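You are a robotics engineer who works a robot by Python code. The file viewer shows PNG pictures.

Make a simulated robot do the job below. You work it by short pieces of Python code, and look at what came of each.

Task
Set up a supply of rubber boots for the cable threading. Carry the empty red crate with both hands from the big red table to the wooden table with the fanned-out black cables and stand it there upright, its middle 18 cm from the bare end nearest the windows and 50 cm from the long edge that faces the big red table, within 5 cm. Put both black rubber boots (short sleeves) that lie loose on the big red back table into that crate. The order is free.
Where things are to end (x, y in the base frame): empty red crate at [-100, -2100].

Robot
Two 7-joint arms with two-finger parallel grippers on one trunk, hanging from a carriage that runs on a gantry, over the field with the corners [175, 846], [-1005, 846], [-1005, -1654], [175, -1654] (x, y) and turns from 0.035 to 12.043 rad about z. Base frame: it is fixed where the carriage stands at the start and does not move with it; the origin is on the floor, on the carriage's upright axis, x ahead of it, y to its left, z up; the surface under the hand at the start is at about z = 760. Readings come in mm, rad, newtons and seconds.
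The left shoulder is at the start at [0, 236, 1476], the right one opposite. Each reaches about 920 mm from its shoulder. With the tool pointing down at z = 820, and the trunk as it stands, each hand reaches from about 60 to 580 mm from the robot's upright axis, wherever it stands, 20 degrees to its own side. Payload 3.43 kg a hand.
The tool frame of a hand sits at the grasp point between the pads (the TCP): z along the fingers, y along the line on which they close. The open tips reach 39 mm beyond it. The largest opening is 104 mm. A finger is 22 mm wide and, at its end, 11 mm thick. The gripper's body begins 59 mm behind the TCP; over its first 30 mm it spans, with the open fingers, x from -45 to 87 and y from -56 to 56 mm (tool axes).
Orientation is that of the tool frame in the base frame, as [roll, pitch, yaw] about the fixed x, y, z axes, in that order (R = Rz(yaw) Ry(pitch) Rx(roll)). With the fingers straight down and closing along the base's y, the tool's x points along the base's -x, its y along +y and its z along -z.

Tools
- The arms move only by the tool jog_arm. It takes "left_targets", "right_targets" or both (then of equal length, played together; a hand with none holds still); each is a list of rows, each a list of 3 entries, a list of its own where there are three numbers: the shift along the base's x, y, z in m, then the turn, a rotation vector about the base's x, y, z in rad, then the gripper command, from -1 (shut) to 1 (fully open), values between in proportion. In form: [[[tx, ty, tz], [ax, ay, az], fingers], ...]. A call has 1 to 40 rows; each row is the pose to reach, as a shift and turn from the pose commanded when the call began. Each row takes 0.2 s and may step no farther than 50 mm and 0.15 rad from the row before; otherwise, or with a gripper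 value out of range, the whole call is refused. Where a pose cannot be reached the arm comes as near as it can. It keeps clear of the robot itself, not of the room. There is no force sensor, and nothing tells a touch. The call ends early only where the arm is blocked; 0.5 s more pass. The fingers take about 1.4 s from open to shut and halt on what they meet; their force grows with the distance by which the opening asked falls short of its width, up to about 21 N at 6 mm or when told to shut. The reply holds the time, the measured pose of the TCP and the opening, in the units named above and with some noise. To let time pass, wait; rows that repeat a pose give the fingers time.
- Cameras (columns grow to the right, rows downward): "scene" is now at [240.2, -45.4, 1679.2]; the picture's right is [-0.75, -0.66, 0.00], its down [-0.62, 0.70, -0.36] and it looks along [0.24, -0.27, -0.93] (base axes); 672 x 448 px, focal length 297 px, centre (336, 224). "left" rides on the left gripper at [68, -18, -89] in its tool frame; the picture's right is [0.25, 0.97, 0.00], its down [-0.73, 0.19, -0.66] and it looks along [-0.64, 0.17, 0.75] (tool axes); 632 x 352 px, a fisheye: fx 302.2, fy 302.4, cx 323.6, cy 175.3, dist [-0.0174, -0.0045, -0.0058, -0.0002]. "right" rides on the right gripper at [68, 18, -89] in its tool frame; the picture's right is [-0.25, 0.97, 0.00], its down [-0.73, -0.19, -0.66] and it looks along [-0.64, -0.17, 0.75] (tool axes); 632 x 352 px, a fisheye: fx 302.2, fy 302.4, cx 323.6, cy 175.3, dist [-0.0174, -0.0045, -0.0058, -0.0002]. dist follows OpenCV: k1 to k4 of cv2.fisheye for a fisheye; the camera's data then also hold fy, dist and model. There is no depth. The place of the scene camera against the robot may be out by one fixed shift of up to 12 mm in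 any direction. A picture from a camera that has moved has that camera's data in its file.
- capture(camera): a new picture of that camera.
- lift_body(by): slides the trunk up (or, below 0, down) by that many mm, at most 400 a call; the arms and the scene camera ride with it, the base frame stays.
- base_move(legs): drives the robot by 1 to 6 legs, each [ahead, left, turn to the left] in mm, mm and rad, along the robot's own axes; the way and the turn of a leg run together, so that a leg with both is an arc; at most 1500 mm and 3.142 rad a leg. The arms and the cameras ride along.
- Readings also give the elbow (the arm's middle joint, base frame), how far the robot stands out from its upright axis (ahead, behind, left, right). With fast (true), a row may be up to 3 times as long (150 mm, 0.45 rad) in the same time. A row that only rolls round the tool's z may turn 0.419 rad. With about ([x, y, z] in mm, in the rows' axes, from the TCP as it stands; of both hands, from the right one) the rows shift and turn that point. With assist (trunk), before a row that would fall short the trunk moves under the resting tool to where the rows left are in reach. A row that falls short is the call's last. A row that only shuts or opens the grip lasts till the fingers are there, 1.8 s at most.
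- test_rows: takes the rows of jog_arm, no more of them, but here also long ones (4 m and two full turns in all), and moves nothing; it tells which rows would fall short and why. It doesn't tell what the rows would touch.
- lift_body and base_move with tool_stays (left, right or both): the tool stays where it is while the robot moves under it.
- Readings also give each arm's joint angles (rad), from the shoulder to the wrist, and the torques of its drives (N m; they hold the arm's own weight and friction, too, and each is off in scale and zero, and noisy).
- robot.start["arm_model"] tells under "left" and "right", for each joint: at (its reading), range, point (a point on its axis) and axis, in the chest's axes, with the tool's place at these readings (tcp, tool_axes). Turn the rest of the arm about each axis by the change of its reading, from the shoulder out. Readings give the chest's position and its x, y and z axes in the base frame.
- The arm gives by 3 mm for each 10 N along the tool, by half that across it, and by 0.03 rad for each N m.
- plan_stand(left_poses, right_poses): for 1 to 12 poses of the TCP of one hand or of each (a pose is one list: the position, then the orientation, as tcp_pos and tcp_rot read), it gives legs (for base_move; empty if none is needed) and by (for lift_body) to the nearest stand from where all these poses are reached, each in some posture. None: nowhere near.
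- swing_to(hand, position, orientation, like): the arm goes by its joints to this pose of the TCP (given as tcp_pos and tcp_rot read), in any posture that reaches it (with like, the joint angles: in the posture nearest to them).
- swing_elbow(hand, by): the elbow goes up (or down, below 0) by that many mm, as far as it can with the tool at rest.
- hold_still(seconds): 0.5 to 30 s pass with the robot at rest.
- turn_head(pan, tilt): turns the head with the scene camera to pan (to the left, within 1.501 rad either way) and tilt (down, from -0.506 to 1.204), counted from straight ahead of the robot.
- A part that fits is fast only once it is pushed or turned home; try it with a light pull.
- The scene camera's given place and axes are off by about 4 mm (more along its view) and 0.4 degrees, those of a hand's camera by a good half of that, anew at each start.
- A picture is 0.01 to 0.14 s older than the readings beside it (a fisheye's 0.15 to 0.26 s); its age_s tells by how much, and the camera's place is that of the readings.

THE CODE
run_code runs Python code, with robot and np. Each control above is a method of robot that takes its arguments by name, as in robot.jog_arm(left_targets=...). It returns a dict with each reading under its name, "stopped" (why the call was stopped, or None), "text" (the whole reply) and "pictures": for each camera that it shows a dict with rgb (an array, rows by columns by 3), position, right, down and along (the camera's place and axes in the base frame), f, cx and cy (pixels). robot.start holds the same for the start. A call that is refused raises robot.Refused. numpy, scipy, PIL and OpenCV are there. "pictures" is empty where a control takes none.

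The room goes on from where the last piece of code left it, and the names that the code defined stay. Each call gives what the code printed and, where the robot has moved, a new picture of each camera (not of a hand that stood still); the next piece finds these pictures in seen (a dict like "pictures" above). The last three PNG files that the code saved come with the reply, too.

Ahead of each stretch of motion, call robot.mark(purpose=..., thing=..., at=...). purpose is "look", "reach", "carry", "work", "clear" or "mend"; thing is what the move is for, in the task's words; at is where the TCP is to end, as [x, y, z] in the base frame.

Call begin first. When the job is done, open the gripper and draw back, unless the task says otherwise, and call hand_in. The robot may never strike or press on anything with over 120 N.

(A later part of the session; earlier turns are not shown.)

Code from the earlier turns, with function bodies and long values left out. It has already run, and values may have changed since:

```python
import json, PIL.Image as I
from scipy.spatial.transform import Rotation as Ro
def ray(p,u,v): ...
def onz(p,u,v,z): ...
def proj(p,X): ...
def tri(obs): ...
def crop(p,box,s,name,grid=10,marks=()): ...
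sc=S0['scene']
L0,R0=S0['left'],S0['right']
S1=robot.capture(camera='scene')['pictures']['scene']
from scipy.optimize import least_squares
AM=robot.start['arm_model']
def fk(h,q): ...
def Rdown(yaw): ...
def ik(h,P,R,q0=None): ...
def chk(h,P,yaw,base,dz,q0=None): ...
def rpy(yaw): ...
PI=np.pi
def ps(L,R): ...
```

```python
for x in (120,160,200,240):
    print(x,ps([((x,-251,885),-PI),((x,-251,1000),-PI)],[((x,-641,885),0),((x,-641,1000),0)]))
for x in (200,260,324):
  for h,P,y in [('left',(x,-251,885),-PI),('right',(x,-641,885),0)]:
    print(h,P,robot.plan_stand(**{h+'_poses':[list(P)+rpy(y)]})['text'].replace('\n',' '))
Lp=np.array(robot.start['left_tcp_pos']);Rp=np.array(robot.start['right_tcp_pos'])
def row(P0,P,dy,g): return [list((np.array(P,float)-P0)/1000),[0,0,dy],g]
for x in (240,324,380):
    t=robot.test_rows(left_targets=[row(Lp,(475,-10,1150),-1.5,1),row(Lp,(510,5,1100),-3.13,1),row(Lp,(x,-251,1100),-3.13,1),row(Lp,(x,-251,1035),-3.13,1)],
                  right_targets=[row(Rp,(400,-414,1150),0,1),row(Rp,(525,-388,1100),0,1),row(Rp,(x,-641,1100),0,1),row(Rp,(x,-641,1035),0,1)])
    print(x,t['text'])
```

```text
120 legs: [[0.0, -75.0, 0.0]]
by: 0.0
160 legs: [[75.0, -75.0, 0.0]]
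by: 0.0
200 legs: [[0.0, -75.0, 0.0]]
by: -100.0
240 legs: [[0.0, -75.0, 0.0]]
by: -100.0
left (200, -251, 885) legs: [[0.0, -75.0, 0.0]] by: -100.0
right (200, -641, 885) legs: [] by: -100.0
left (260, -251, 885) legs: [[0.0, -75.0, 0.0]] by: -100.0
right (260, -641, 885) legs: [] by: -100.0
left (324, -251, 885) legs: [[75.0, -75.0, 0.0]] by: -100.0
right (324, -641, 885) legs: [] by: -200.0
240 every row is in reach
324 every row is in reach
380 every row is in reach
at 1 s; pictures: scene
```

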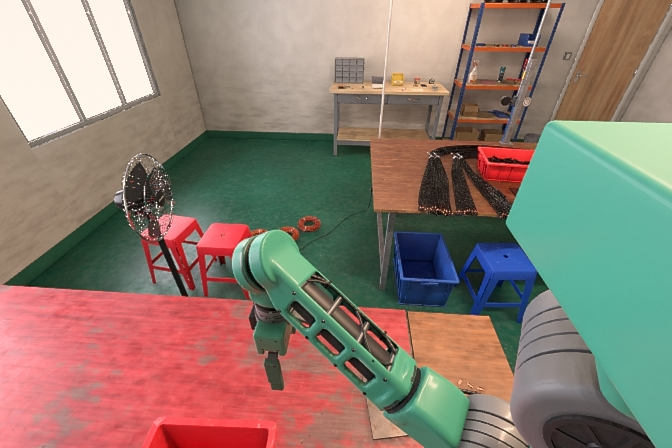

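```python
o=np.array([0,0,150.])
Ls=[((300,-50,1000),-1.7),((138,-104,910),-3.1),((138,-104,801),-3.1),((138,-104,900),-3.1),((320,-95,990),-3.1),((490,-90,960),-3.1),((490,-90,815),-3.1),((490,-90,960),-3.1),((510,5,960),-3.1),((510,5,885),-3.1),((510,5,1000),-3.1),((324,-251,1000),-3.1),((324,-251,885),-3.1)]
Rs=[((270,-340,1000),.4),((227,-282,910),.79),((227,-282,801),.79),((227,-282,900),.79),((330,-285,990),.4),((540,-290,960),0),((540,-290,815),0),((540,-290,960),0),((525,-388,960),0),((525,-388,885),0),((525,-388,1000),0),((339,-644,1000),0),((339,-644,885),0)]
t=robot.test_rows(left_targets=[row(Lp,np.array(p)+o,y,0) for p,y in Ls],right_targets=[row(Rp,np.array(p)+o,y,0) for p,y in Rs]);print(t['text'])
```

```text
every row is in reach
at 1 s; pictures: scene
```

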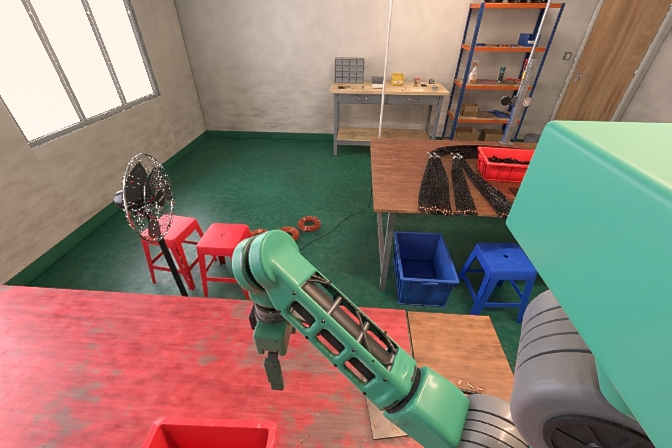

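```python
from scipy.interpolate import PchipInterpolator
state={'last':robot.start}
def upd(r):
    state['last']=r; return r
def pose(h):
    r=state['last']; return np.array(r[h+'_tcp_pos'],float),Ro.from_euler('xyz',r[h+'_tcp_rot']).as_matrix()
def yawof(R): return np.arctan2(-R[1,0],-R[0,0])
def G(mm): return float(np.clip(mm/52-1,-1,1))
grip={'left':104.,'right':104.}
def show(r):
    for k in ('stopped','time_s','left_tcp_pos','left_tcp_rot','left_finger_gap','right_tcp_pos','right_tcp_rot','right_finger_gap','robot x, y, heading','chest position','left_joint angles','right_joint angles','left_joint torques','right_joint torques'):
        print(k,r.get(k))
def build(wps,vmax=40,wmax=.135,nmin=3):
    # wps: hand -> list of (pos, yaw change from now, opening mm); same count for both hands
    arr={}
    for h,w in wps.items():
        P0,_=pose(h)
        arr[h]=np.array([[0,0,0,0,grip[h]]]+[list(np.array(p,float)-P0)+[y,g] for p,y,g in w])
    d=np.max([np.maximum(np.linalg.norm(np.diff(a[:,:3],axis=0),axis=1)/vmax,abs(np.diff(a[:,3]))/wmax) for a in arr.values()],axis=0)
    s=np.r_[0,np.cumsum(np.maximum(d,.3))]
    n=max(nmin,int(np.ceil(s[-1])))
    while True:
        t=np.arange(n+1)/n; a=min(.5,2.5/n)
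        tt=np.linspace(0,1,2001); v=np.clip(np.minimum(tt,1-tt)/a,0,1); c=np.cumsum(v); c=(c-c[0])/(c[-1]-c[0])
        u=np.interp(t,tt,c)*s[-1]
        out={h:PchipInterpolator(s,a_)(u) for h,a_ in arr.items()}
        if all(np.linalg.norm(np.diff(o[:,:3],axis=0),axis=1).max()<=min(49,vmax*1.15) and abs(np.diff(o[:,3])).max()<=min(.148,wmax*1.1) for o in out.values()): break
        n+=1
    return {h+'_targets':[[[float(x) for x in r[:3]/1000],[0,0,float(r[3])],G(r[4])] for r in o[1:]] for h,o in out.items()}
def go(wps,test=True,**kw):
    rows=build(wps,**kw); n=len(next(iter(rows.values()))); print('rows',n)
    if test:
        t=robot.test_rows(**rows)['text']
        if 'every row is in reach' not in t: print('TEST:',t); return None
    r=upd(robot.jog_arm(**rows))
    for h,w in wps.items(): grip[h]=w[-1][2]
    show(r); return r
robot.mark(purpose='reach',thing='black rubber boots',at=[227,-282,880])
robot.turn_head(pan=-1.2,tilt=1.2)
r=upd(robot.lift_body(by=-150)); show(r)
r=go({'left':[((330,-50,1000),-1.6,70),((138,-104,885),-PI-.185,50)],
      'right':[((275,-345,985),.4,70),((227,-282,885),.79,50)]})
```

```text
stopped None
time_s 5.2
left_tcp_pos [475.6, -9.1, 1034.8]
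left_tcp_rot [3.141, 0.0, -3.141]
left_finger_gap 104.0
right_tcp_pos [327.3, -413.4, 1054.6]
right_tcp_rot [-3.14, -0.001, 3.141]
right_finger_gap 104.0
robot x, y, heading [3.7, 0.0, 0.001]
chest position [0.3, -0.8, 1328.0]
left_joint angles [-0.475, 0.215, 0.709, 1.141, 1.833, 2.875, 2.307]
right_joint angles [0.499, -0.792, 1.546, 1.311, 1.829, 2.88, 1.33]
left_joint torques [-0.48, 19.07, 14.65, 9.38, 0.24, -0.1, 0.13]
right_joint torques [1.01, 7.82, 15.37, 8.76, 0.09, -0.11, 0.21]
rows 25
stopped None
time_s 10.9
left_tcp_pos [138.8, -104.3, 885.6]
left_tcp_rot [3.14, 0.005, -0.185]
left_finger_gap 50.4
right_tcp_pos [227.5, -281.6, 885.7]
right_tcp_rot [-3.139, -0.001, -2.353]
right_finger_gap 50.7
robot x, y, heading [3.7, 0.0, 0.001]
chest position [-0.1, -0.3, 1327.1]
left_joint angles [-1.182, -0.819, 1.297, 1.216, 2.433, 2.093, 0.283]
right_joint angles [0.197, -0.885, 0.532, 2.126, 2.354, 2.215, 1.368]
left_joint torques [-0.04, 8.4, 12.42, 9.27, 0.03, -0.13, 0.0]
right_joint torques [1.27, -0.23, 9.51, 9.14, -0.08, 0.07, 0.08]
at 11 s; pictures: scene, right, left
```

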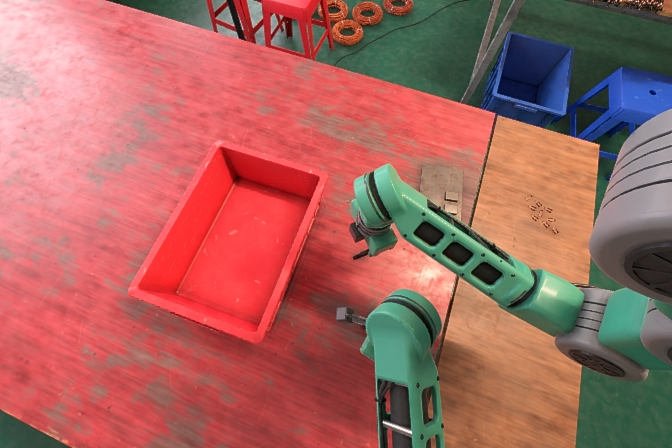

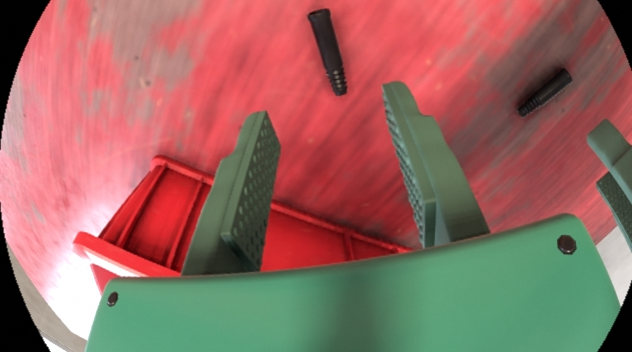

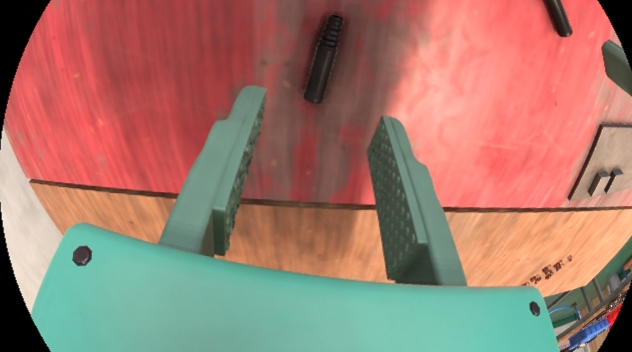

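```python
P2={k:v for k,v in seen.items()}
L2,R2,S2=P2['left'],P2['right'],P2['scene']
def multi(items,name):
    ims=[]
    for p,box,s in items:
        crop(p,box,s,'tmp.png'); ims.append(np.array(I.open('tmp.png')))
    H=max(i.shape[0] for i in ims)
    I.fromarray(np.hstack([np.pad(i,((0,H-i.shape[0]),(0,6),(0,0))) for i in ims])).save(name)
    import os; os.remove('tmp.png')
multi([(R2,(295,0,365,105),7),(R2,(505,55,585,130),7)],'c1.png')
multi([(L2,(290,5,360,110),7),(L2,(530,0,590,50),7)],'c2.png')
crop(S2,(115,125,345,355),4,'c3.png')
```

```text
at 11 s; pictures: c1.png, c2.png, c3.png
```

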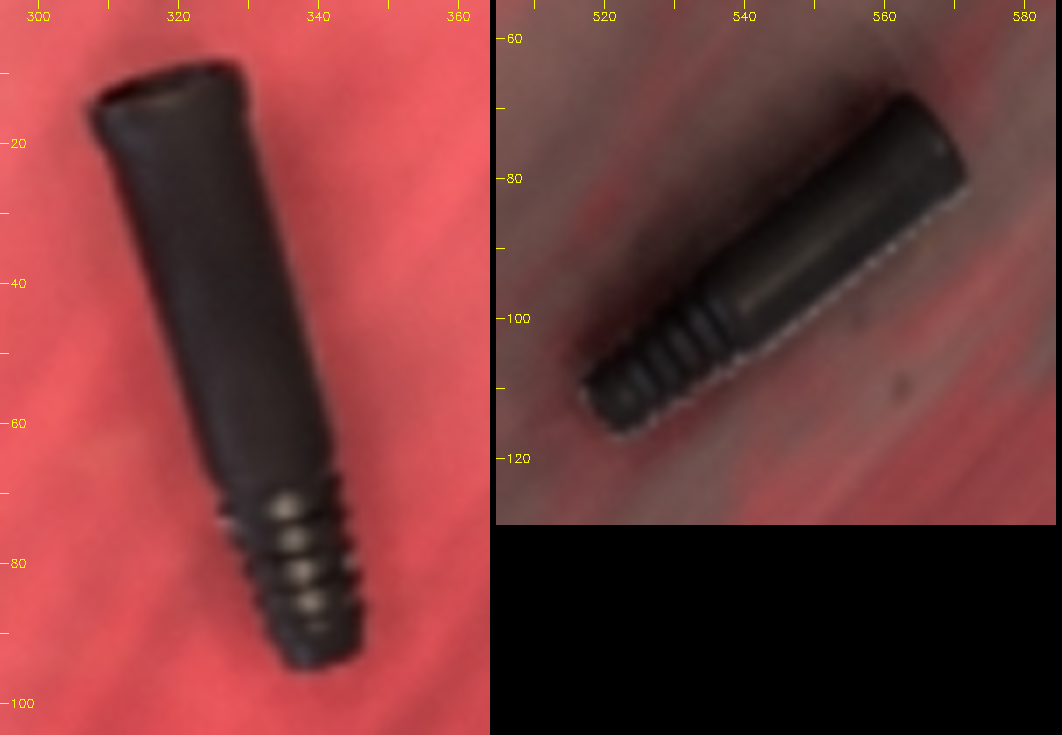

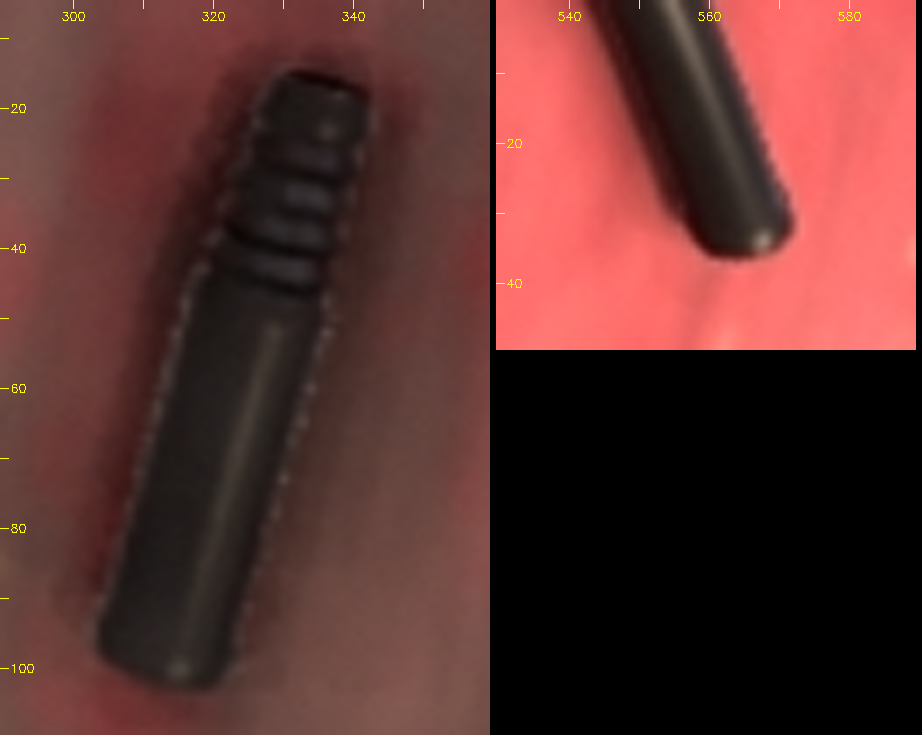

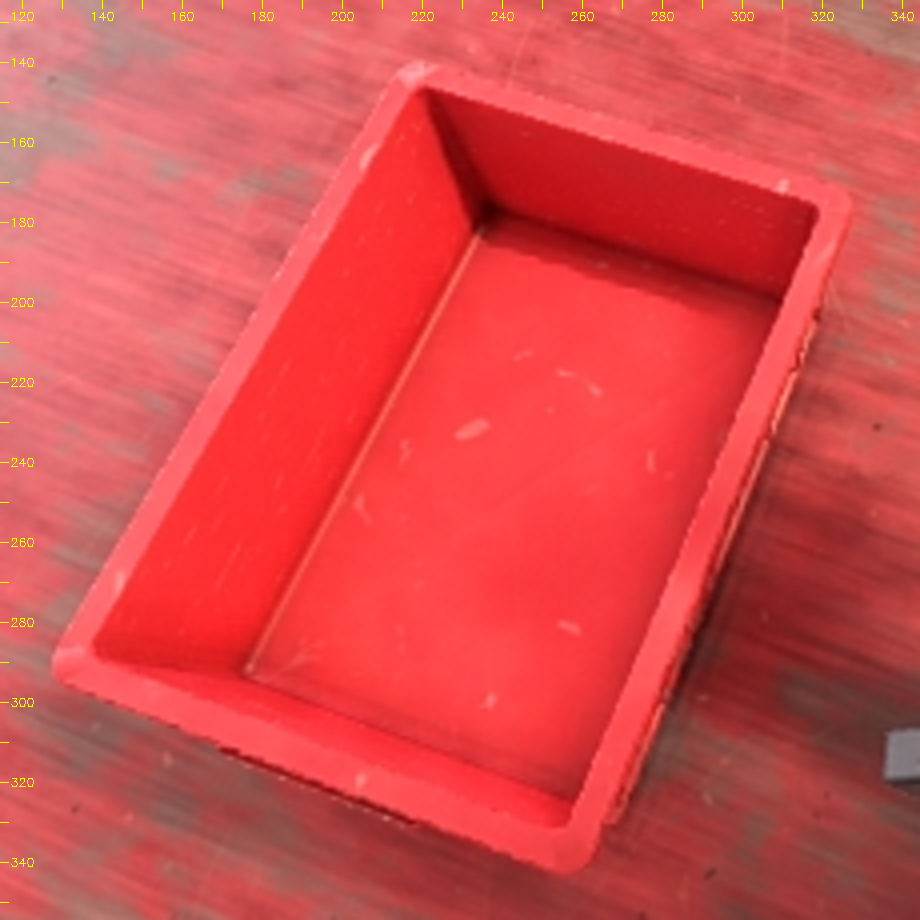

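```python
print('b1 wide',tri([(R2,318,12),(L2,565,33.5)]))
print('b2 wide',tri([(R2,567.3,73.8),(L2,312.5,99.5)]))
print('b2 thin',tri([(R2,519.5,113.5),(L2,336.3,16.3)]))
for z in (762,766,770):
    a,b=onz(R2,318,12,z),onz(R2,341,93,z); print('b1',z,a,b,np.arctan2(*(b-a)[1::-1]),np.linalg.norm(b-a))
    a,b=onz(L2,312.5,99.5,z),onz(L2,336.3,16.3,z); print('b2',z,a,b,np.arctan2(*(b-a)[1::-1]),np.linalg.norm(b-a))
print('diam',np.linalg.norm(onz(R2,314,36,766)-onz(R2,333.5,31,766)),np.linalg.norm(onz(L2,309.5,70,766)-onz(L2,329,74.5,766)))
for h,p,box in (('left',L2,(220,60,440,200)),('right',R2,(220,60,440,200))):
    P,R=pose(h); g=state['last'][h+'_finger_gap']
    mk=[proj(p,P+R@np.array([x,s*g/2,39])) for x in(-11,11) for s in(-1,1)]
    crop(p,box,5,f'c_{h}.png',marks=mk)
```

```text
b1 wide (array([ 200.895, -301.75 ,  769.703]), [0.998822157730888, 0.9988221577308928])
b2 wide (array([105.332, -99.395, 770.433]), [0.547171262574752, 0.5471712625747676])
b2 thin (array([ 169.464, -111.489,  768.852]), [0.740471465782804, 0.7404714657827911])
b1 762 [ 201.154 -301.023  762.   ] [ 247.543 -253.471  762.   ] 0.7977747154846578 66.4309867271237
b2 762 [101.625 -99.442 762.   ] [ 168.886 -111.988  762.   ] -0.18441589380556397 68.42050361906185
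b1 766 [ 200.503 -301.311  766.   ] [ 246.022 -254.65   766.   ] 0.7977747154846578 65.18637807649841
b2 766 [103.67  -99.466 766.   ] [ 169.656 -111.774  766.   ] -0.18441589380556392 67.12343246040663
b1 770 [ 199.851 -301.599  770.   ] [ 244.502 -255.829  770.   ] 0.7977747154846581 63.94176942587317
b2 770 [105.715 -99.489 770.   ] [ 170.426 -111.56   770.   ] -0.18441589380556406 65.82636130175145
diam 14.001956720874515 14.584597883796658
at 11 s; pictures: c_left.png, c_right.png
```

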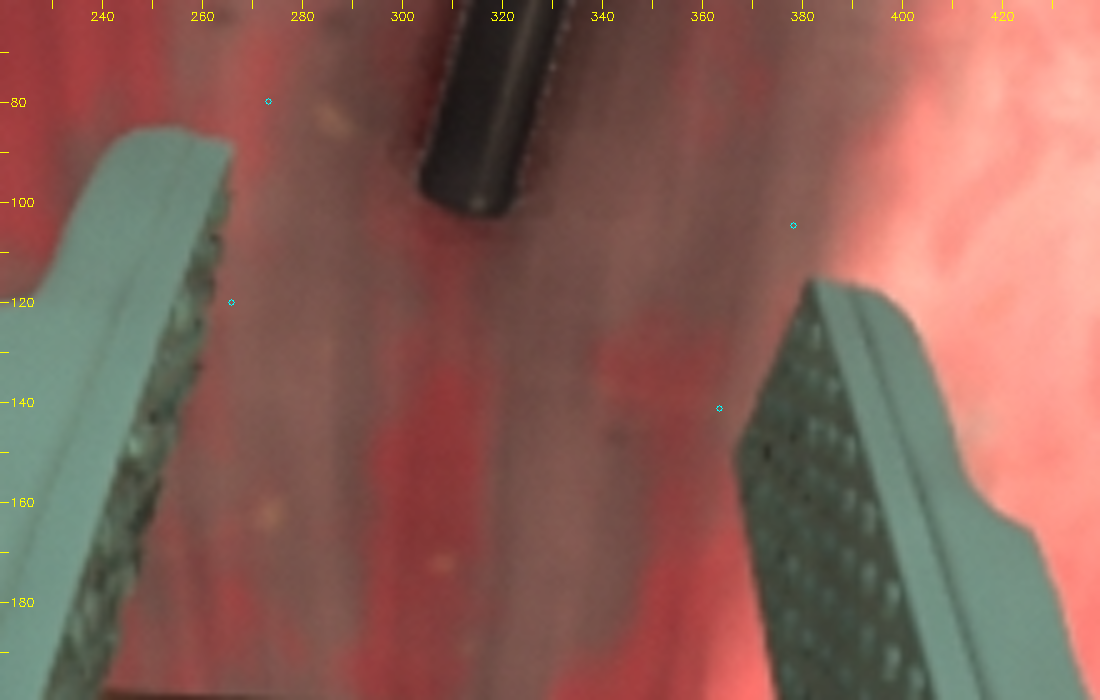

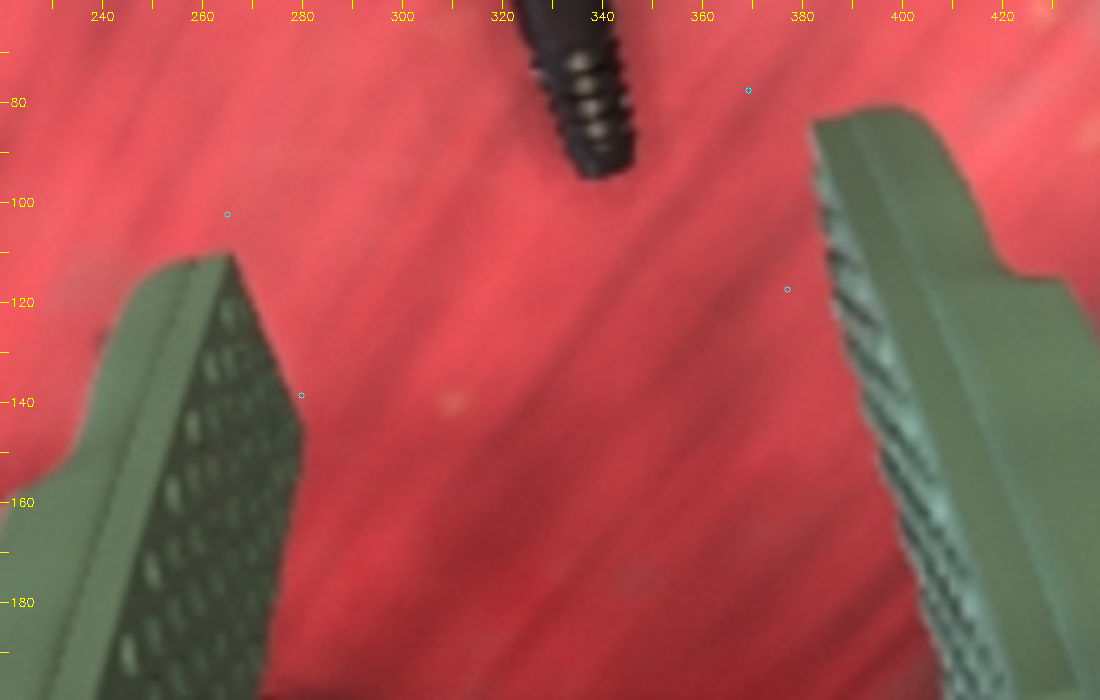

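```python
def toolray(p,r,h,u,v):
    P=np.array(r[h+'_tcp_pos']);R=Ro.from_euler('xyz',r[h+'_tcp_rot']).as_matrix()
    o,d=ray(p,u,v); return R.T@(o-P),R.T@d
obs={'left':[(L2,state['last'],[(266,88.5),(260,130),(381.5,115.5),(366.5,151)]),(L0,robot.start,[(213,69.5),(211,109),(431,120),(412,153)])],
     'right':[(R2,state['last'],[(265.5,110),(280.5,146),(381.5,84),(387,125)]),(R0,robot.start,[(219,114),(237,148),(433,66),(435.5,105)])]}
for h in obs:
  for p,r,pts in obs[h]:
    print(h,r[h+'_finger_gap'],toolray(p,r,h,300,100)[0])
    for z in (30,35,39):
        out=[]
        for u,v in pts:
            o,d=toolray(p,r,h,u,v); out.append((o+d*(z-o[2])/d[2])[:2].round(1))
        print('   ',z,*out)
```

```text
left 50.4 [ 68.394 -16.404 -87.769]
    30 [ 10.4 -26.9] [-11.4 -26.4] [10.3 25.6] [-10.5  25.6]
    35 [  7.9 -27.4] [-14.8 -26.9] [ 7.8 27.4] [-13.8  27.4]
    39 [  6.  -27.7] [-17.5 -27.2] [ 5.8 28.8] [-16.5  28.9]
left 104.0 [ 65.81  -16.108 -89.21 ]
    30 [ 11.8 -51.2] [ -8.4 -50.7] [11.9 50.8] [-8.8 49.9]
    35 [  9.5 -52.7] [-11.5 -52.2] [ 9.7 53.6] [-11.9  52.6]
    39 [  7.7 -53.8] [-14.  -53.4] [ 7.8 55.9] [-14.4  54.8]
right 50.7 [ 67.842  18.581 -89.781]
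    30 [ 11.2 -23.4] [ -9.7 -23.5] [10.9 29.6] [-10.6  28.9]
    35 [  8.9 -25.2] [-13.  -25.2] [ 8.5 30. ] [-13.9  29.4]
    39 [  7.  -26.6] [-15.6 -26.6] [ 6.6 30.4] [-16.5  29.7]
right 104.0 [ 67.899  17.319 -88.36 ]
    30 [ 16.8 -45.9] [ -3.7 -45.5] [15.8 52.2] [-3.8 51.9]
    35 [ 14.6 -48.6] [ -6.8 -48.2] [13.6 53.6] [-6.8 53.4]
    39 [ 12.9 -50.7] [ -9.2 -50.3] [11.8 54.8] [-9.3 54.5]
at 11 s; pictures: none, as the robot has not moved
```

```python
def toolcam(h):
    p,r=(L2,state['last']) if h=='left' else (R2,state['last'])
    R=Ro.from_euler('xyz',r[h+'_tcp_rot']).as_matrix()
    c=dict(p); c['position']=np.array([68,-18 if h=='left' else 18,-89.])
    for k in('right','down','along'): c[k]=R.T@p[k]
    return c
TC={h:toolcam(h) for h in('left','right')}
for h in obs:
  print(TC[h]['right'],TC[h]['down'],TC[h]['along'])
  for p,r,pts in obs[h]:
    print(h,r[h+'_finger_gap'])
    for z in (30,35,39):
        print('   ',z,*[onz(TC[h],u,v,z)[:2].round(1) for u,v in pts])
crop(L0,(60,50,560,300),2,'c1.png',grid=20);crop(L2,(60,50,560,300),2,'c2.png',grid=20)
crop(R0,(100,50,600,300),2,'c3.png',grid=20)
```

```text
[0.253 0.967 0.002] [-0.729  0.192 -0.657] [-0.636  0.165  0.754]
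left 50.4
    30 [  9.4 -28.6] [-12.6 -28.1] [ 9.3 24.5] [-11.7  24.5]
    35 [  6.9 -29.1] [-16.  -28.6] [ 6.8 26.2] [-15.   26.3]
    39 [  5.  -29.4] [-18.7 -28.9] [ 4.8 27.7] [-17.7  27.7]
left 104.0
    30 [ 13.9 -53.3] [ -6.2 -52.9] [14.1 48.5] [-6.6 47.5]
    35 [ 11.7 -54.8] [ -9.3 -54.4] [11.9 51.3] [-9.7 50.3]
    39 [  9.8 -56. ] [-11.8 -55.5] [10.  53.5] [-12.2  52.5]
[-0.252  0.968  0.   ] [-0.729 -0.19  -0.658] [-0.637 -0.166  0.753]
right 50.7
    30 [ 11.8 -23.7] [ -9.1 -23.8] [11.4 28.9] [-10.   28.3]
    35 [  9.4 -25.5] [-12.3 -25.5] [ 9.  29.4] [-13.2  28.7]
    39 [  7.5 -26.9] [-14.9 -26.9] [ 7.1 29.8] [-15.9  29.1]
right 104.0
    30 [ 16.4 -45.9] [ -4.3 -45.5] [15.6 52.7] [-4.1 52.5]
    35 [ 14.2 -48.6] [ -7.3 -48.2] [13.4 54.2] [-7.1 54. ]
    39 [ 12.5 -50.8] [ -9.7 -50.3] [11.7 55.4] [-9.5 55.1]
at 11 s; pictures: c1.png, c2.png, c3.png
```

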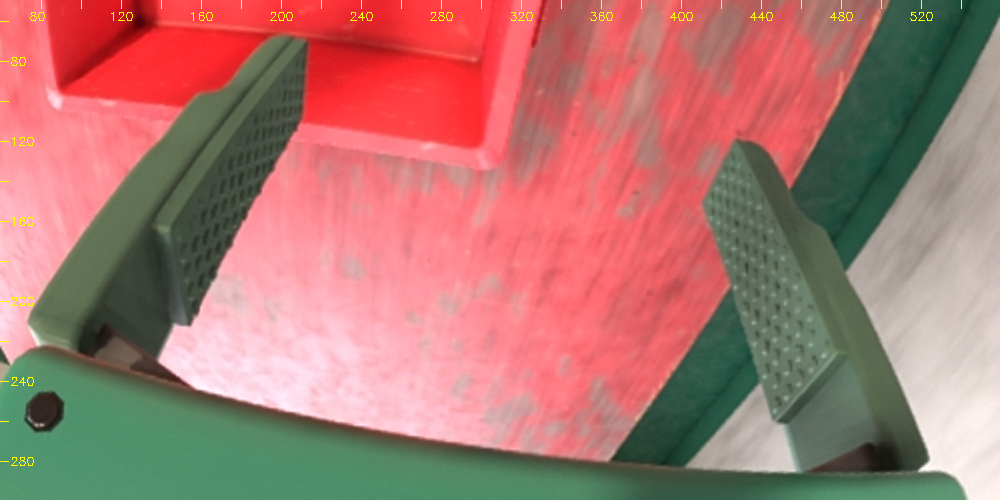

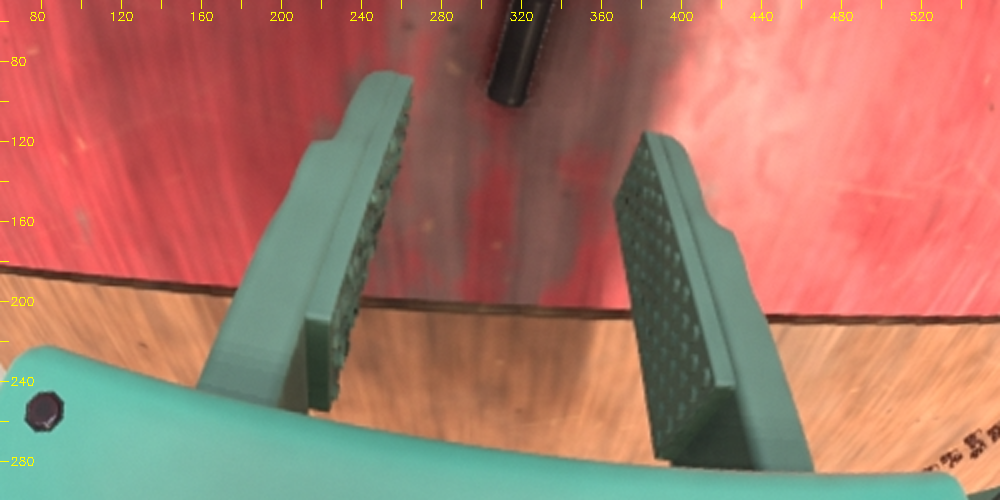

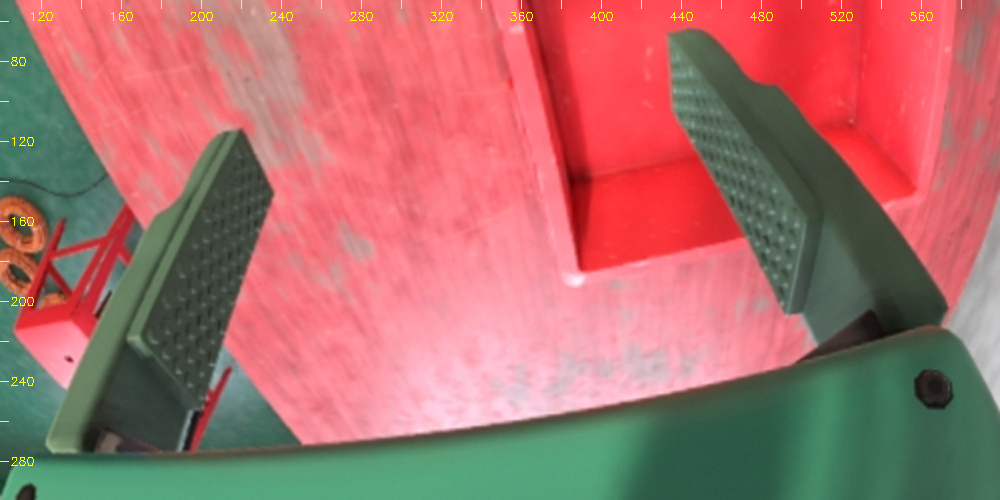

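```python
OFF={'left':np.array([-0.8,-1.9,0]),'right':np.array([1.0,2.4,0])}
def handpt(h,u,v,z):
    P,R=pose(h); o,d=ray(TC[h],u,v); o=P+R@(o-OFF[h]); d=R@d
    return o+d*(z-o[2])/d[2]
a,b=handpt('right',318,12,768),handpt('right',341,93,768); g1=a+.42*(b-a)
a,b=handpt('left',312.5,99.5,768),handpt('left',336.3,16.3,768); g2=a+.42*(b-a)
print(g1,g2)
robot.mark(purpose='reach',thing='black rubber boots',at=[float(g1[0]),float(g1[1]),788])
r=go({'left':[((g2[0],g2[1],815),0,28)],'right':[((g1[0],g1[1],815),0.008,28)]},vmax=20)
```

```text
[ 221.625 -283.679  768.   ] [ 132.025 -104.993  768.   ]
rows 6
stopped None
time_s 13.5
left_tcp_pos [132.3, -105.3, 812.9]
left_tcp_rot [-3.14, -0.002, -0.183]
left_finger_gap 28.2
right_tcp_pos [219.8, -284.5, 813.8]
right_tcp_rot [3.141, 0.0, -2.347]
right_finger_gap 28.5
robot x, y, heading [3.7, 0.0, 0.001]
chest position [0.2, -0.0, 1327.7]
left_joint angles [-1.203, -0.744, 1.161, 1.126, 2.545, 1.871, 0.422]
right_joint angles [0.218, -0.824, 0.396, 2.026, 2.506, 1.951, 1.492]
left_joint torques [-0.3, 8.16, 12.51, 10.08, 0.17, -0.06, 0.02]
right_joint torques [0.47, 0.21, 8.35, 8.69, 0.03, -0.01, 0.19]
at 14 s; pictures: scene, right, left
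```

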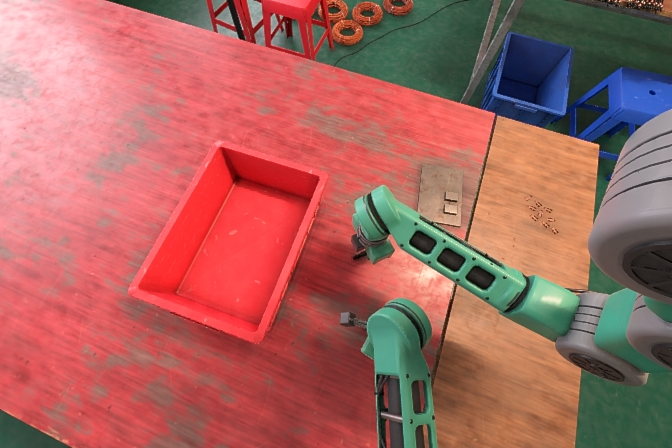

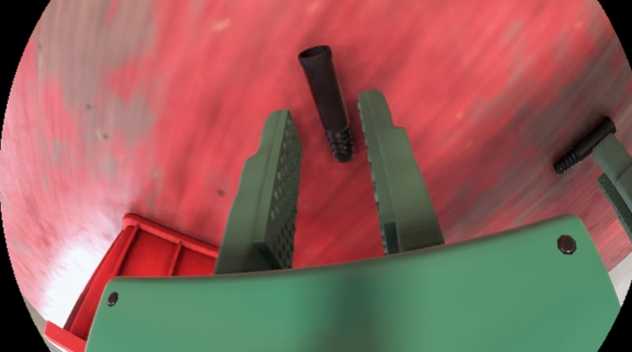

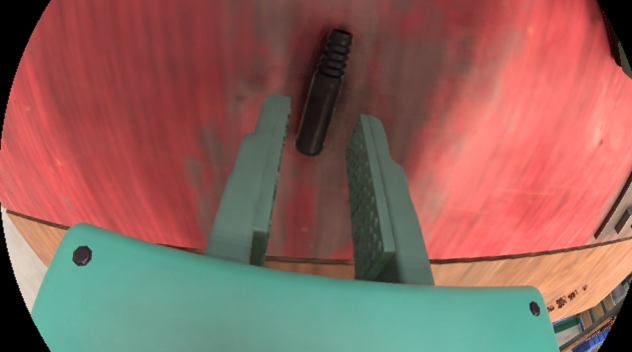

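```python
P3=dict(seen); L3,R3=P3['left'],P3['right']
crop(L3,(255,20,400,180),6,'c1.png');crop(R3,(255,35,400,180),6,'c2.png');crop(R3,(545,105,632,190),8,'c3.png')
```

```text
at 14 s; pictures: c1.png, c2.png, c3.png
```

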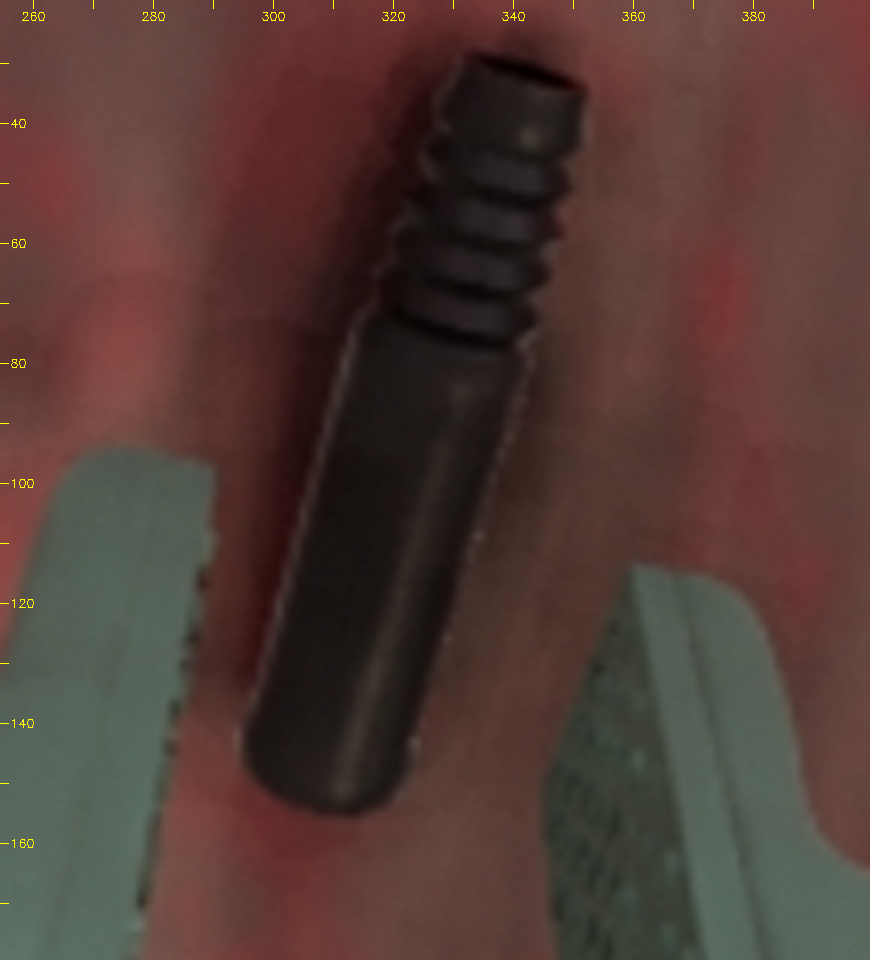

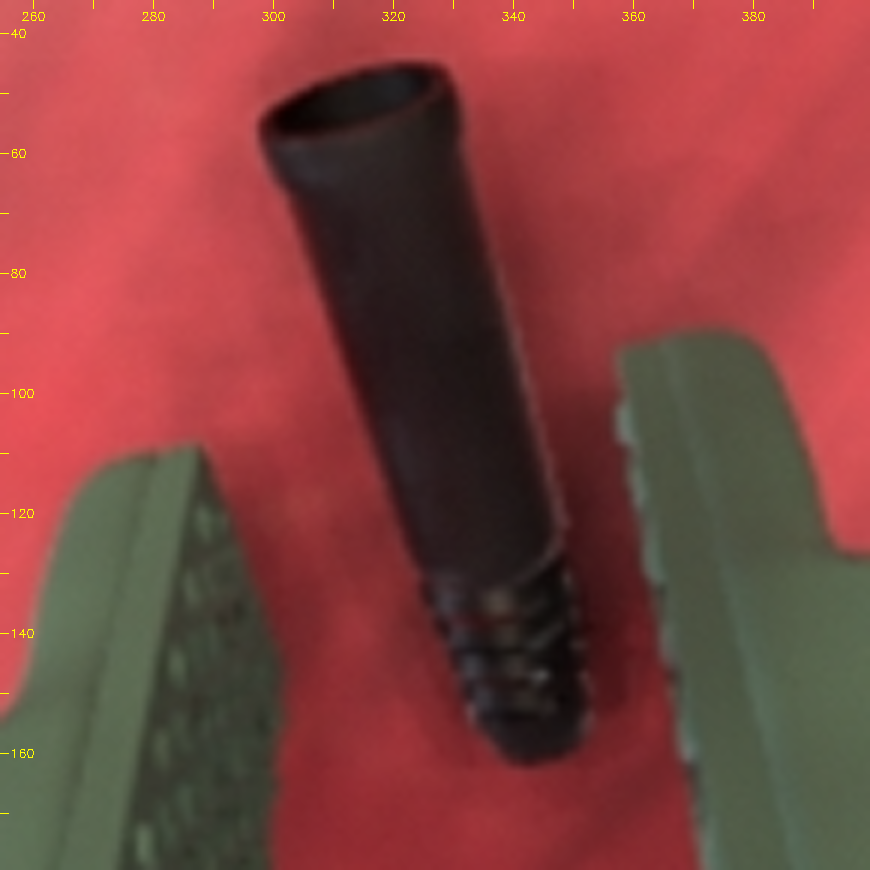

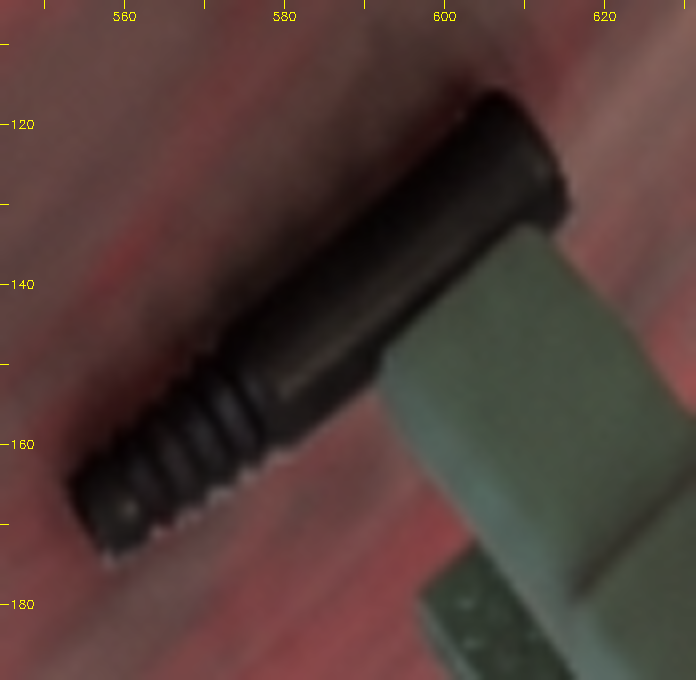

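```python
for h,pts in (('left',[(290,97.5),(360,113.5),(345,150)]),('right',[(288,108.5),(302,146),(357.5,93)])):
    for z in (25,27,29,31): print(h,z,*[onz(TC[h],u,v,z)[:2].round(1) for u,v in pts])
print('b1 wide',tri([(R2,318,12),(R3,313.5,51.3)]),'thin',tri([(R2,341,92.5),(R3,343.5,156.5)]))
print('b2 thin',tri([(L2,336.3,16.3),(L3,342,31.5)]),tri([(L3,342,31.5),(R3,555.5,169.5)]))
print('b2 wide',tri([(L2,312.5,98),(L3,308.5,145.5)]),tri([(L3,308.5,145.5),(R3,611,123)]))
for z in (765,768,771):
    for h,e in (('right',[(313.5,51.3),(343.5,156.5)]),('left',[(308.5,145.5),(342,31.5)])):
        P,R=pose(h); a,b=[handpt(h,*uv,z) for uv in e]; print(z,h,R.T@(a-P),R.T@(b-P),np.linalg.norm(a-b))
```

```text
left 25 [ 10.  -17.5] [10.  13.2] [-10.5  12.7]
left 27 [  8.9 -17.5] [ 9.  13.8] [-11.8  13.2]
left 29 [  7.9 -17.5] [ 8.  14.3] [-13.2  13.8]
left 31 [  6.9 -17.5] [ 7.  14.9] [-14.6  14.3]
right 25 [ 12.1 -12.3] [ -8.5 -12.3] [11.9 17.9]
right 27 [ 11.1 -12.8] [ -9.8 -12.8] [10.9 17.9]
right 29 [ 10.1 -13.4] [-11.1 -13.3] [ 9.9 17.9]
right 31 [  9.2 -13.9] [-12.5 -13.9] [ 8.9 17.9]
b1 wide (array([ 201.111, -300.923,  761.967]), [0.10893187387949177, 0.10893187387932486]) thin (array([ 246.8  , -254.143,  763.171]), [0.11785839623773933, 0.11785839623761692])
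b2 thin (array([ 171.929, -110.231,  780.041]), [0.9006482561139075, 0.9006482561139127]) (array([ 168.114, -110.443,  766.718]), [0.20613901806741336, 0.20613901806746704])
b2 wide (array([109.221, -98.973, 774.406]), [0.47778986508882987, 0.4777898650888352]) (array([104.379, -98.35 , 768.508]), [0.5311230005077041, 0.5311230005077919])
765 right [25.922  0.026 48.8  ] [-38.56   -0.049  48.8  ] 64.48217066705857
765 left [-27.58    0.228  47.845] [38.579  0.161 47.977] 66.15874216987399
768 right [26.816  0.365 45.8  ] [-36.262   0.291  45.8  ] 63.07844384607171
768 left [-25.471  -0.129  44.849] [39.24  -0.195 44.979] 64.7106759674017
771 right [27.711  0.704 42.8  ] [-33.964   0.632  42.8  ] 61.67471702508482
771 left [-23.361  -0.486  41.854] [39.901 -0.551 41.981] 63.262609764929415
at 14 s; pictures: none, as the robot has not moved
```

```python
PL,_=pose('left');PR,_=pose('right')
r=go({'left':[((PL[0],PL[1],787.3),0,28)],'right':[((PR[0],PR[1],787.5),0,28)]},vmax=12)
def fingers(**kw):
    r=upd(robot.jog_arm(**{h+'_targets':[[[0,0,0],[0,0,0],G(g)]] for h,g in kw.items()}))
    grip.update(kw); show(r); return r
r=fingers(left=0,right=0)
```

```text
rows 4
stopped None
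time_s 14.7
left_tcp_pos [130.9, -103.4, 788.5]
left_tcp_rot [-3.14, -0.002, -0.183]
left_finger_gap 28.2
right_tcp_pos [220.7, -283.5, 788.5]
right_tcp_rot [3.141, 0.0, -2.347]
right_finger_gap 28.5
robot x, y, heading [3.7, 0.0, 0.001]
chest position [0.2, -0.0, 1327.7]
left_joint angles [-1.203, -0.703, 1.101, 1.091, 2.578, 1.799, 0.454]
right_joint angles [0.216, -0.791, 0.356, 1.972, 2.548, 1.868, 1.536]
left_joint torques [0.22, 8.63, 12.2, 9.84, 0.15, 0.03, -0.03]
right_joint torques [1.52, 0.13, 8.74, 8.82, 0.09, -0.13, 0.19]
stopped None
time_s 15.9
left_tcp_pos [131.0, -103.5, 788.7]
left_tcp_rot [-3.14, -0.002, -0.183]
left_finger_gap 15.0
right_tcp_pos [220.7, -283.5, 788.4]
right_tcp_rot [3.141, 0.0, -2.347]
right_finger_gap 14.6
robot x, y, heading [3.7, 0.0, 0.001]
chest position [0.2, -0.0, 1327.7]
left_joint angles [-1.203, -0.703, 1.103, 1.091, 2.578, 1.799, 0.454]
right_joint angles [0.216, -0.791, 0.358, 1.972, 2.548, 1.868, 1.536]
left_joint torques [0.23, 8.42, 12.61, 9.71, 0.18, -0.07, 0.08]
right_joint torques [0.73, 0.33, 8.51, 8.86, -0.05, -0.02, 0.12]
at 16 s; pictures: scene, right, left
```

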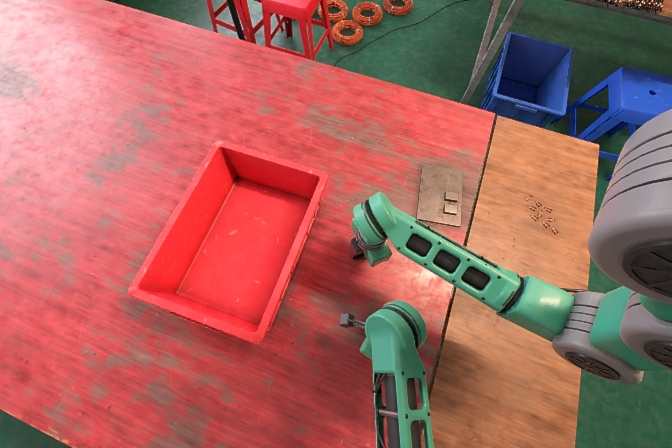

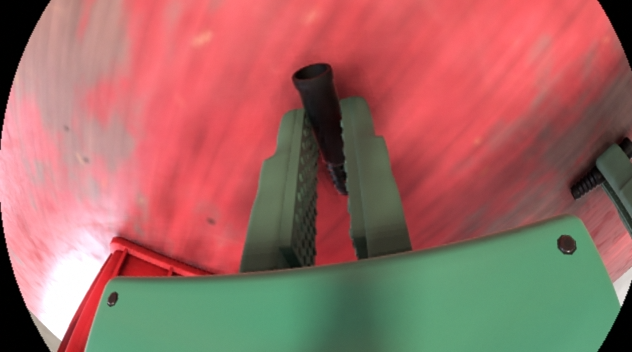

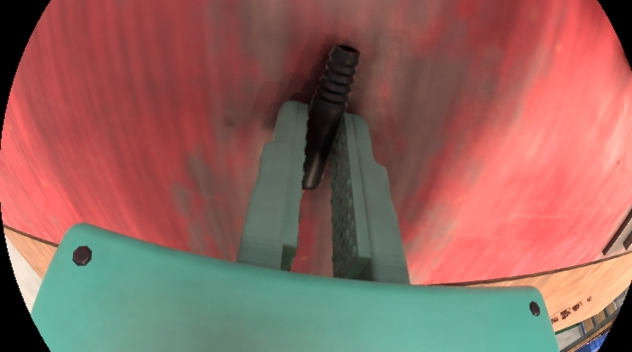

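```python
robot.mark(purpose='carry',thing='black rubber boots into the red crate',at=[540,-285,800])
PL,RL=pose('left');PR,RR=pose('right')
dl=0.183+.03; dr=-0.795+.03
r=go({'left':[((PL[0]+5,PL[1],860),0,0),((230,-100,955),dl*.3,0),((370,-97,980),dl*.7,0),((490,-95,950),dl,0)],
      'right':[((PR[0]+3,PR[1],860),0,0),((280,-284,955),dr*.3,0),((410,-285,980),dr*.7,0),((540,-288,950),dr,0)]})
```

```text
rows 15
stopped None
time_s 19.4
left_tcp_pos [491.0, -96.3, 949.2]
left_tcp_rot [3.141, -0.002, 0.023]
left_finger_gap 15.0
right_tcp_pos [538.4, -289.2, 949.6]
right_tcp_rot [3.135, 0.001, -3.106]
right_finger_gap 14.6
robot x, y, heading [3.7, 0.0, 0.001]
chest position [-0.6, 0.4, 1347.8]
left_joint angles [-0.595, 0.325, 0.798, 0.56, 2.44, 2.07, -0.082]
right_joint angles [0.099, 0.295, 0.323, 1.267, 2.232, 2.407, 2.093]
left_joint torques [-1.01, 20.35, 15.14, 9.54, 0.09, -0.05, 0.01]
right_joint torques [1.23, 17.76, 15.63, 9.28, 0.16, -0.17, 0.16]
at 19 s; pictures: scene, right, left
```

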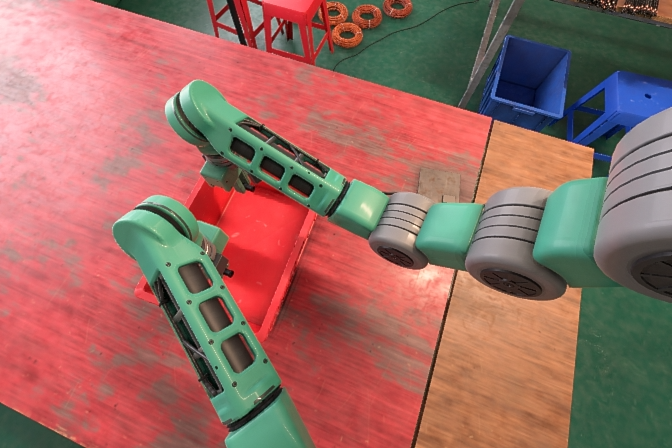

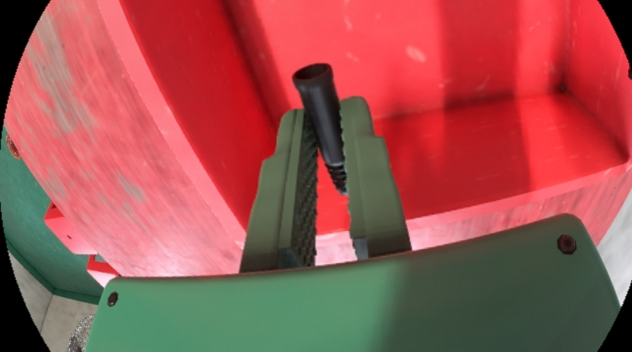

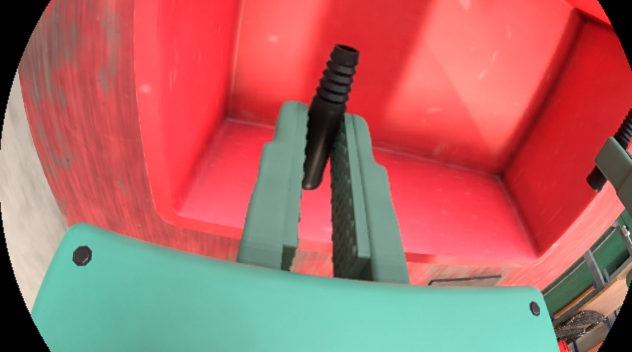

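```python
P4=dict(seen); L4,R4=P4['left'],P4['right']
crop(L4,(100,0,632,290),2,'c1.png',grid=10);crop(R4,(60,0,632,290),2,'c2.png',grid=10)
print('A in',tri([(R0,389.5,185),(L0,88.5,94)]),tri([(sc,304.5,157.5),(S2,220.5,146)]))
for n,uv in dict(A=(220.5,146),B=(319.5,176),C=(255,331.5),D=(138,287)).items(): print(n,onz(S2,*uv,897))
```

```text
A in (array([ 651.328, -374.414,  893.04 ]), [1.7522337683711864, 1.7522337683710012]) (array([ 654.875, -371.484,  906.622]), [1.8114199622184226, 1.8114199622184861])
A [ 660.785 -378.032  897.   ]
B [ 392.943 -387.875  897.   ]
C [378.496 -11.51  897.   ]
D [648.767  -1.877 897.   ]
at 19 s; pictures: c1.png, c2.png
```

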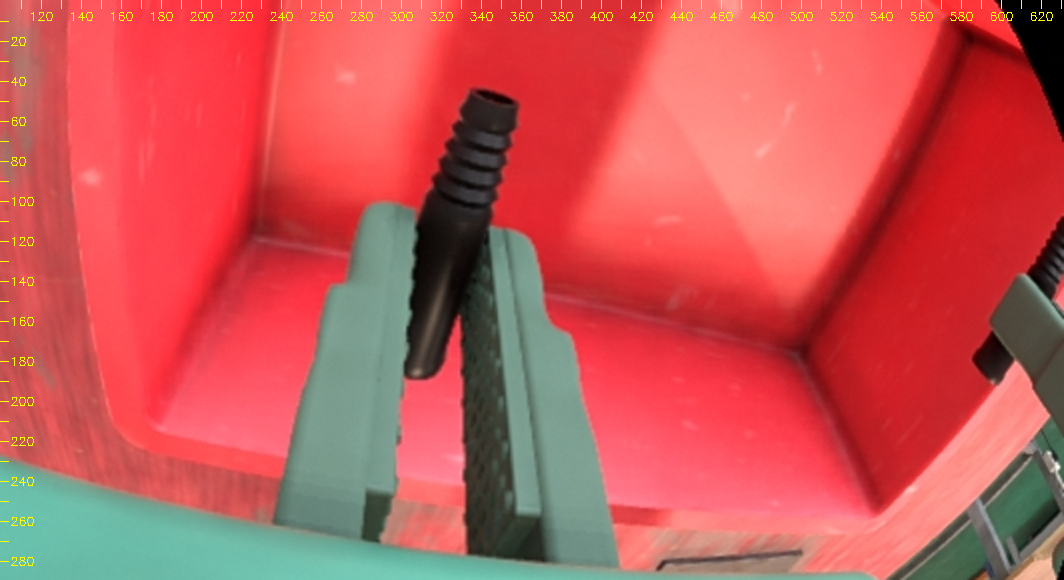

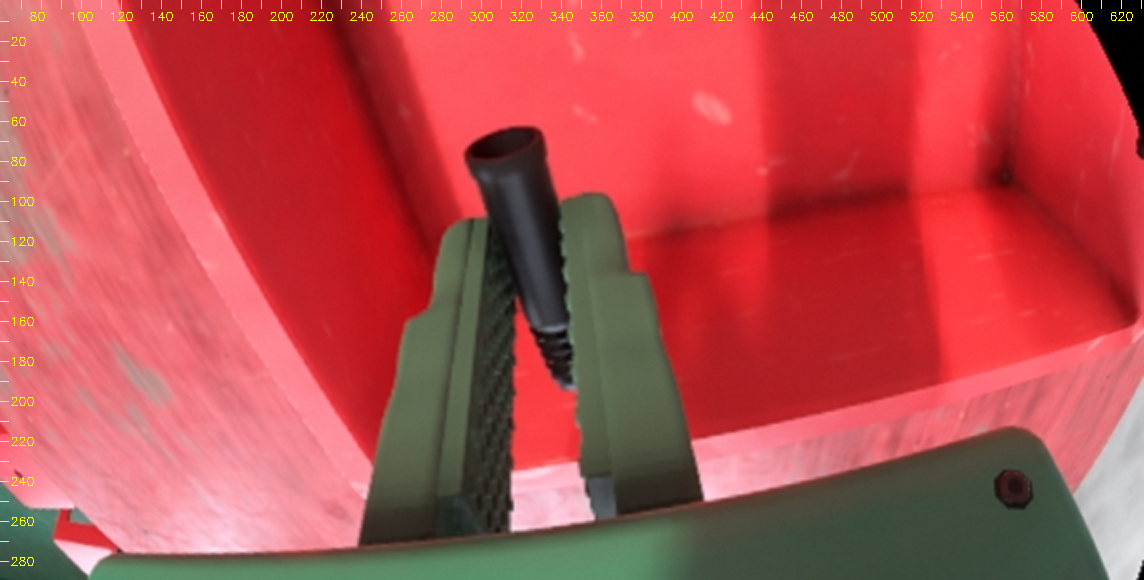

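```python
# corners: A(+,-) B(-,-) C(-,+) D(+,+); level r = inner rim, f = floor
sg=dict(A=(1,-1),B=(-1,-1),C=(-1,1),D=(1,1))
ob=[('sc',sc,'A','r',304.5,157.5),('sc',sc,'B','r',373.5,208),('sc',sc,'C','r',286,311.5),
    ('sc',S2,'A','r',220.5,146),('sc',S2,'B','r',319.5,176),('sc',S2,'C','r',255,331.5),('sc',S2,'D','r',138,287),('sc',S2,'D','f',176,293),
    ('R',R0,'A','r',389.5,185),('R',R0,'B','r',359,44.5),('R',R0,'C','r',572,18.5),('R',R0,'D','r',558,145),('R',R0,'D','f',526,110),
    ('L',L0,'A','r',88.5,94),('L',L0,'D','r',300.5,123.5),('L',L0,'A','f',128,61),('L',L0,'D','f',299,80),
    ('L',L4,'C','r',176,213),('L',L4,'B','r',539,255),('L',L4,'C','f',227,118),('L',L4,'B','f',500,176),('L',L4,'A','f',582,19),
    ('R',R4,'D','f',563,88),('R',R4,'D','r',627,160)]
def cpt(x,c,l):
    a,b,z=(x[3],x[4],x[5]) if l=='r' else (x[6],x[7],x[8])
    v=Ro.from_euler('z',x[2]).apply([sg[c][0]*a/2,sg[c][1]*b/2,0]); return v+[x[0],x[1],z]
def res(x):
    e=[]
    for k,p,c,l,u,v in ob:
        q=dict(p)
        if k=='sc': q['position']=p['position']+x[9:12]
        e+=list(proj(q,cpt(x,c,l))-[u,v])
    return np.r_[e,x[9:12]/8]
s=least_squares(res,[517,-192,.03,268,375,897,250,355,765,0,0,0],loss='soft_l1'); X=s.x; print(X); print(res(X).round(1))
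for uv in [(135,60),(157,60),(145,160),(166,160)]: print('L rim',handpt('left',*uv,X[5]))
for uv in [(110,20),(131,20),(175,150),(197,145)]: print('R rim',handpt('right',*uv,X[5]))
```

```text
[ 511.461 -191.197    0.035  268.774  372.412  894.408  245.272  350.397  767.63    -7.48     1.758   -5.256]
[ 0.3 -0.4  1.2 -0.3  0.2  0.  -0.7  0.6 -0.   1.1 -0.1  0.   0.1  0.  -0.  -0.3  1.1  1.6 -1.1  1.7 -0.4  0.2  0.1  1.   0.4  0.2  0.8  0.1 -0.2 -0.4  0.9
 -1.3  1.   0.5 -0.2 -0.6 -0.8  3.9  0.5 -0.6  0.1  1.   3.7 -0.  -1.3 -0.2  0.3 -1.3 -0.9  0.2 -0.7]
L rim [491.808  11.568 894.408]
L rim [493.564  -3.489 894.408]
L rim [418.477   9.204 894.408]
L rim [422.98   -8.037 894.408]
R rim [ 458.135 -392.265  894.408]
R rim [ 465.035 -378.544  894.408]
R rim [ 551.665 -391.262  894.408]
R rim [ 552.222 -373.925  894.408]
at 19 s; pictures: none, as the robot has not moved
```

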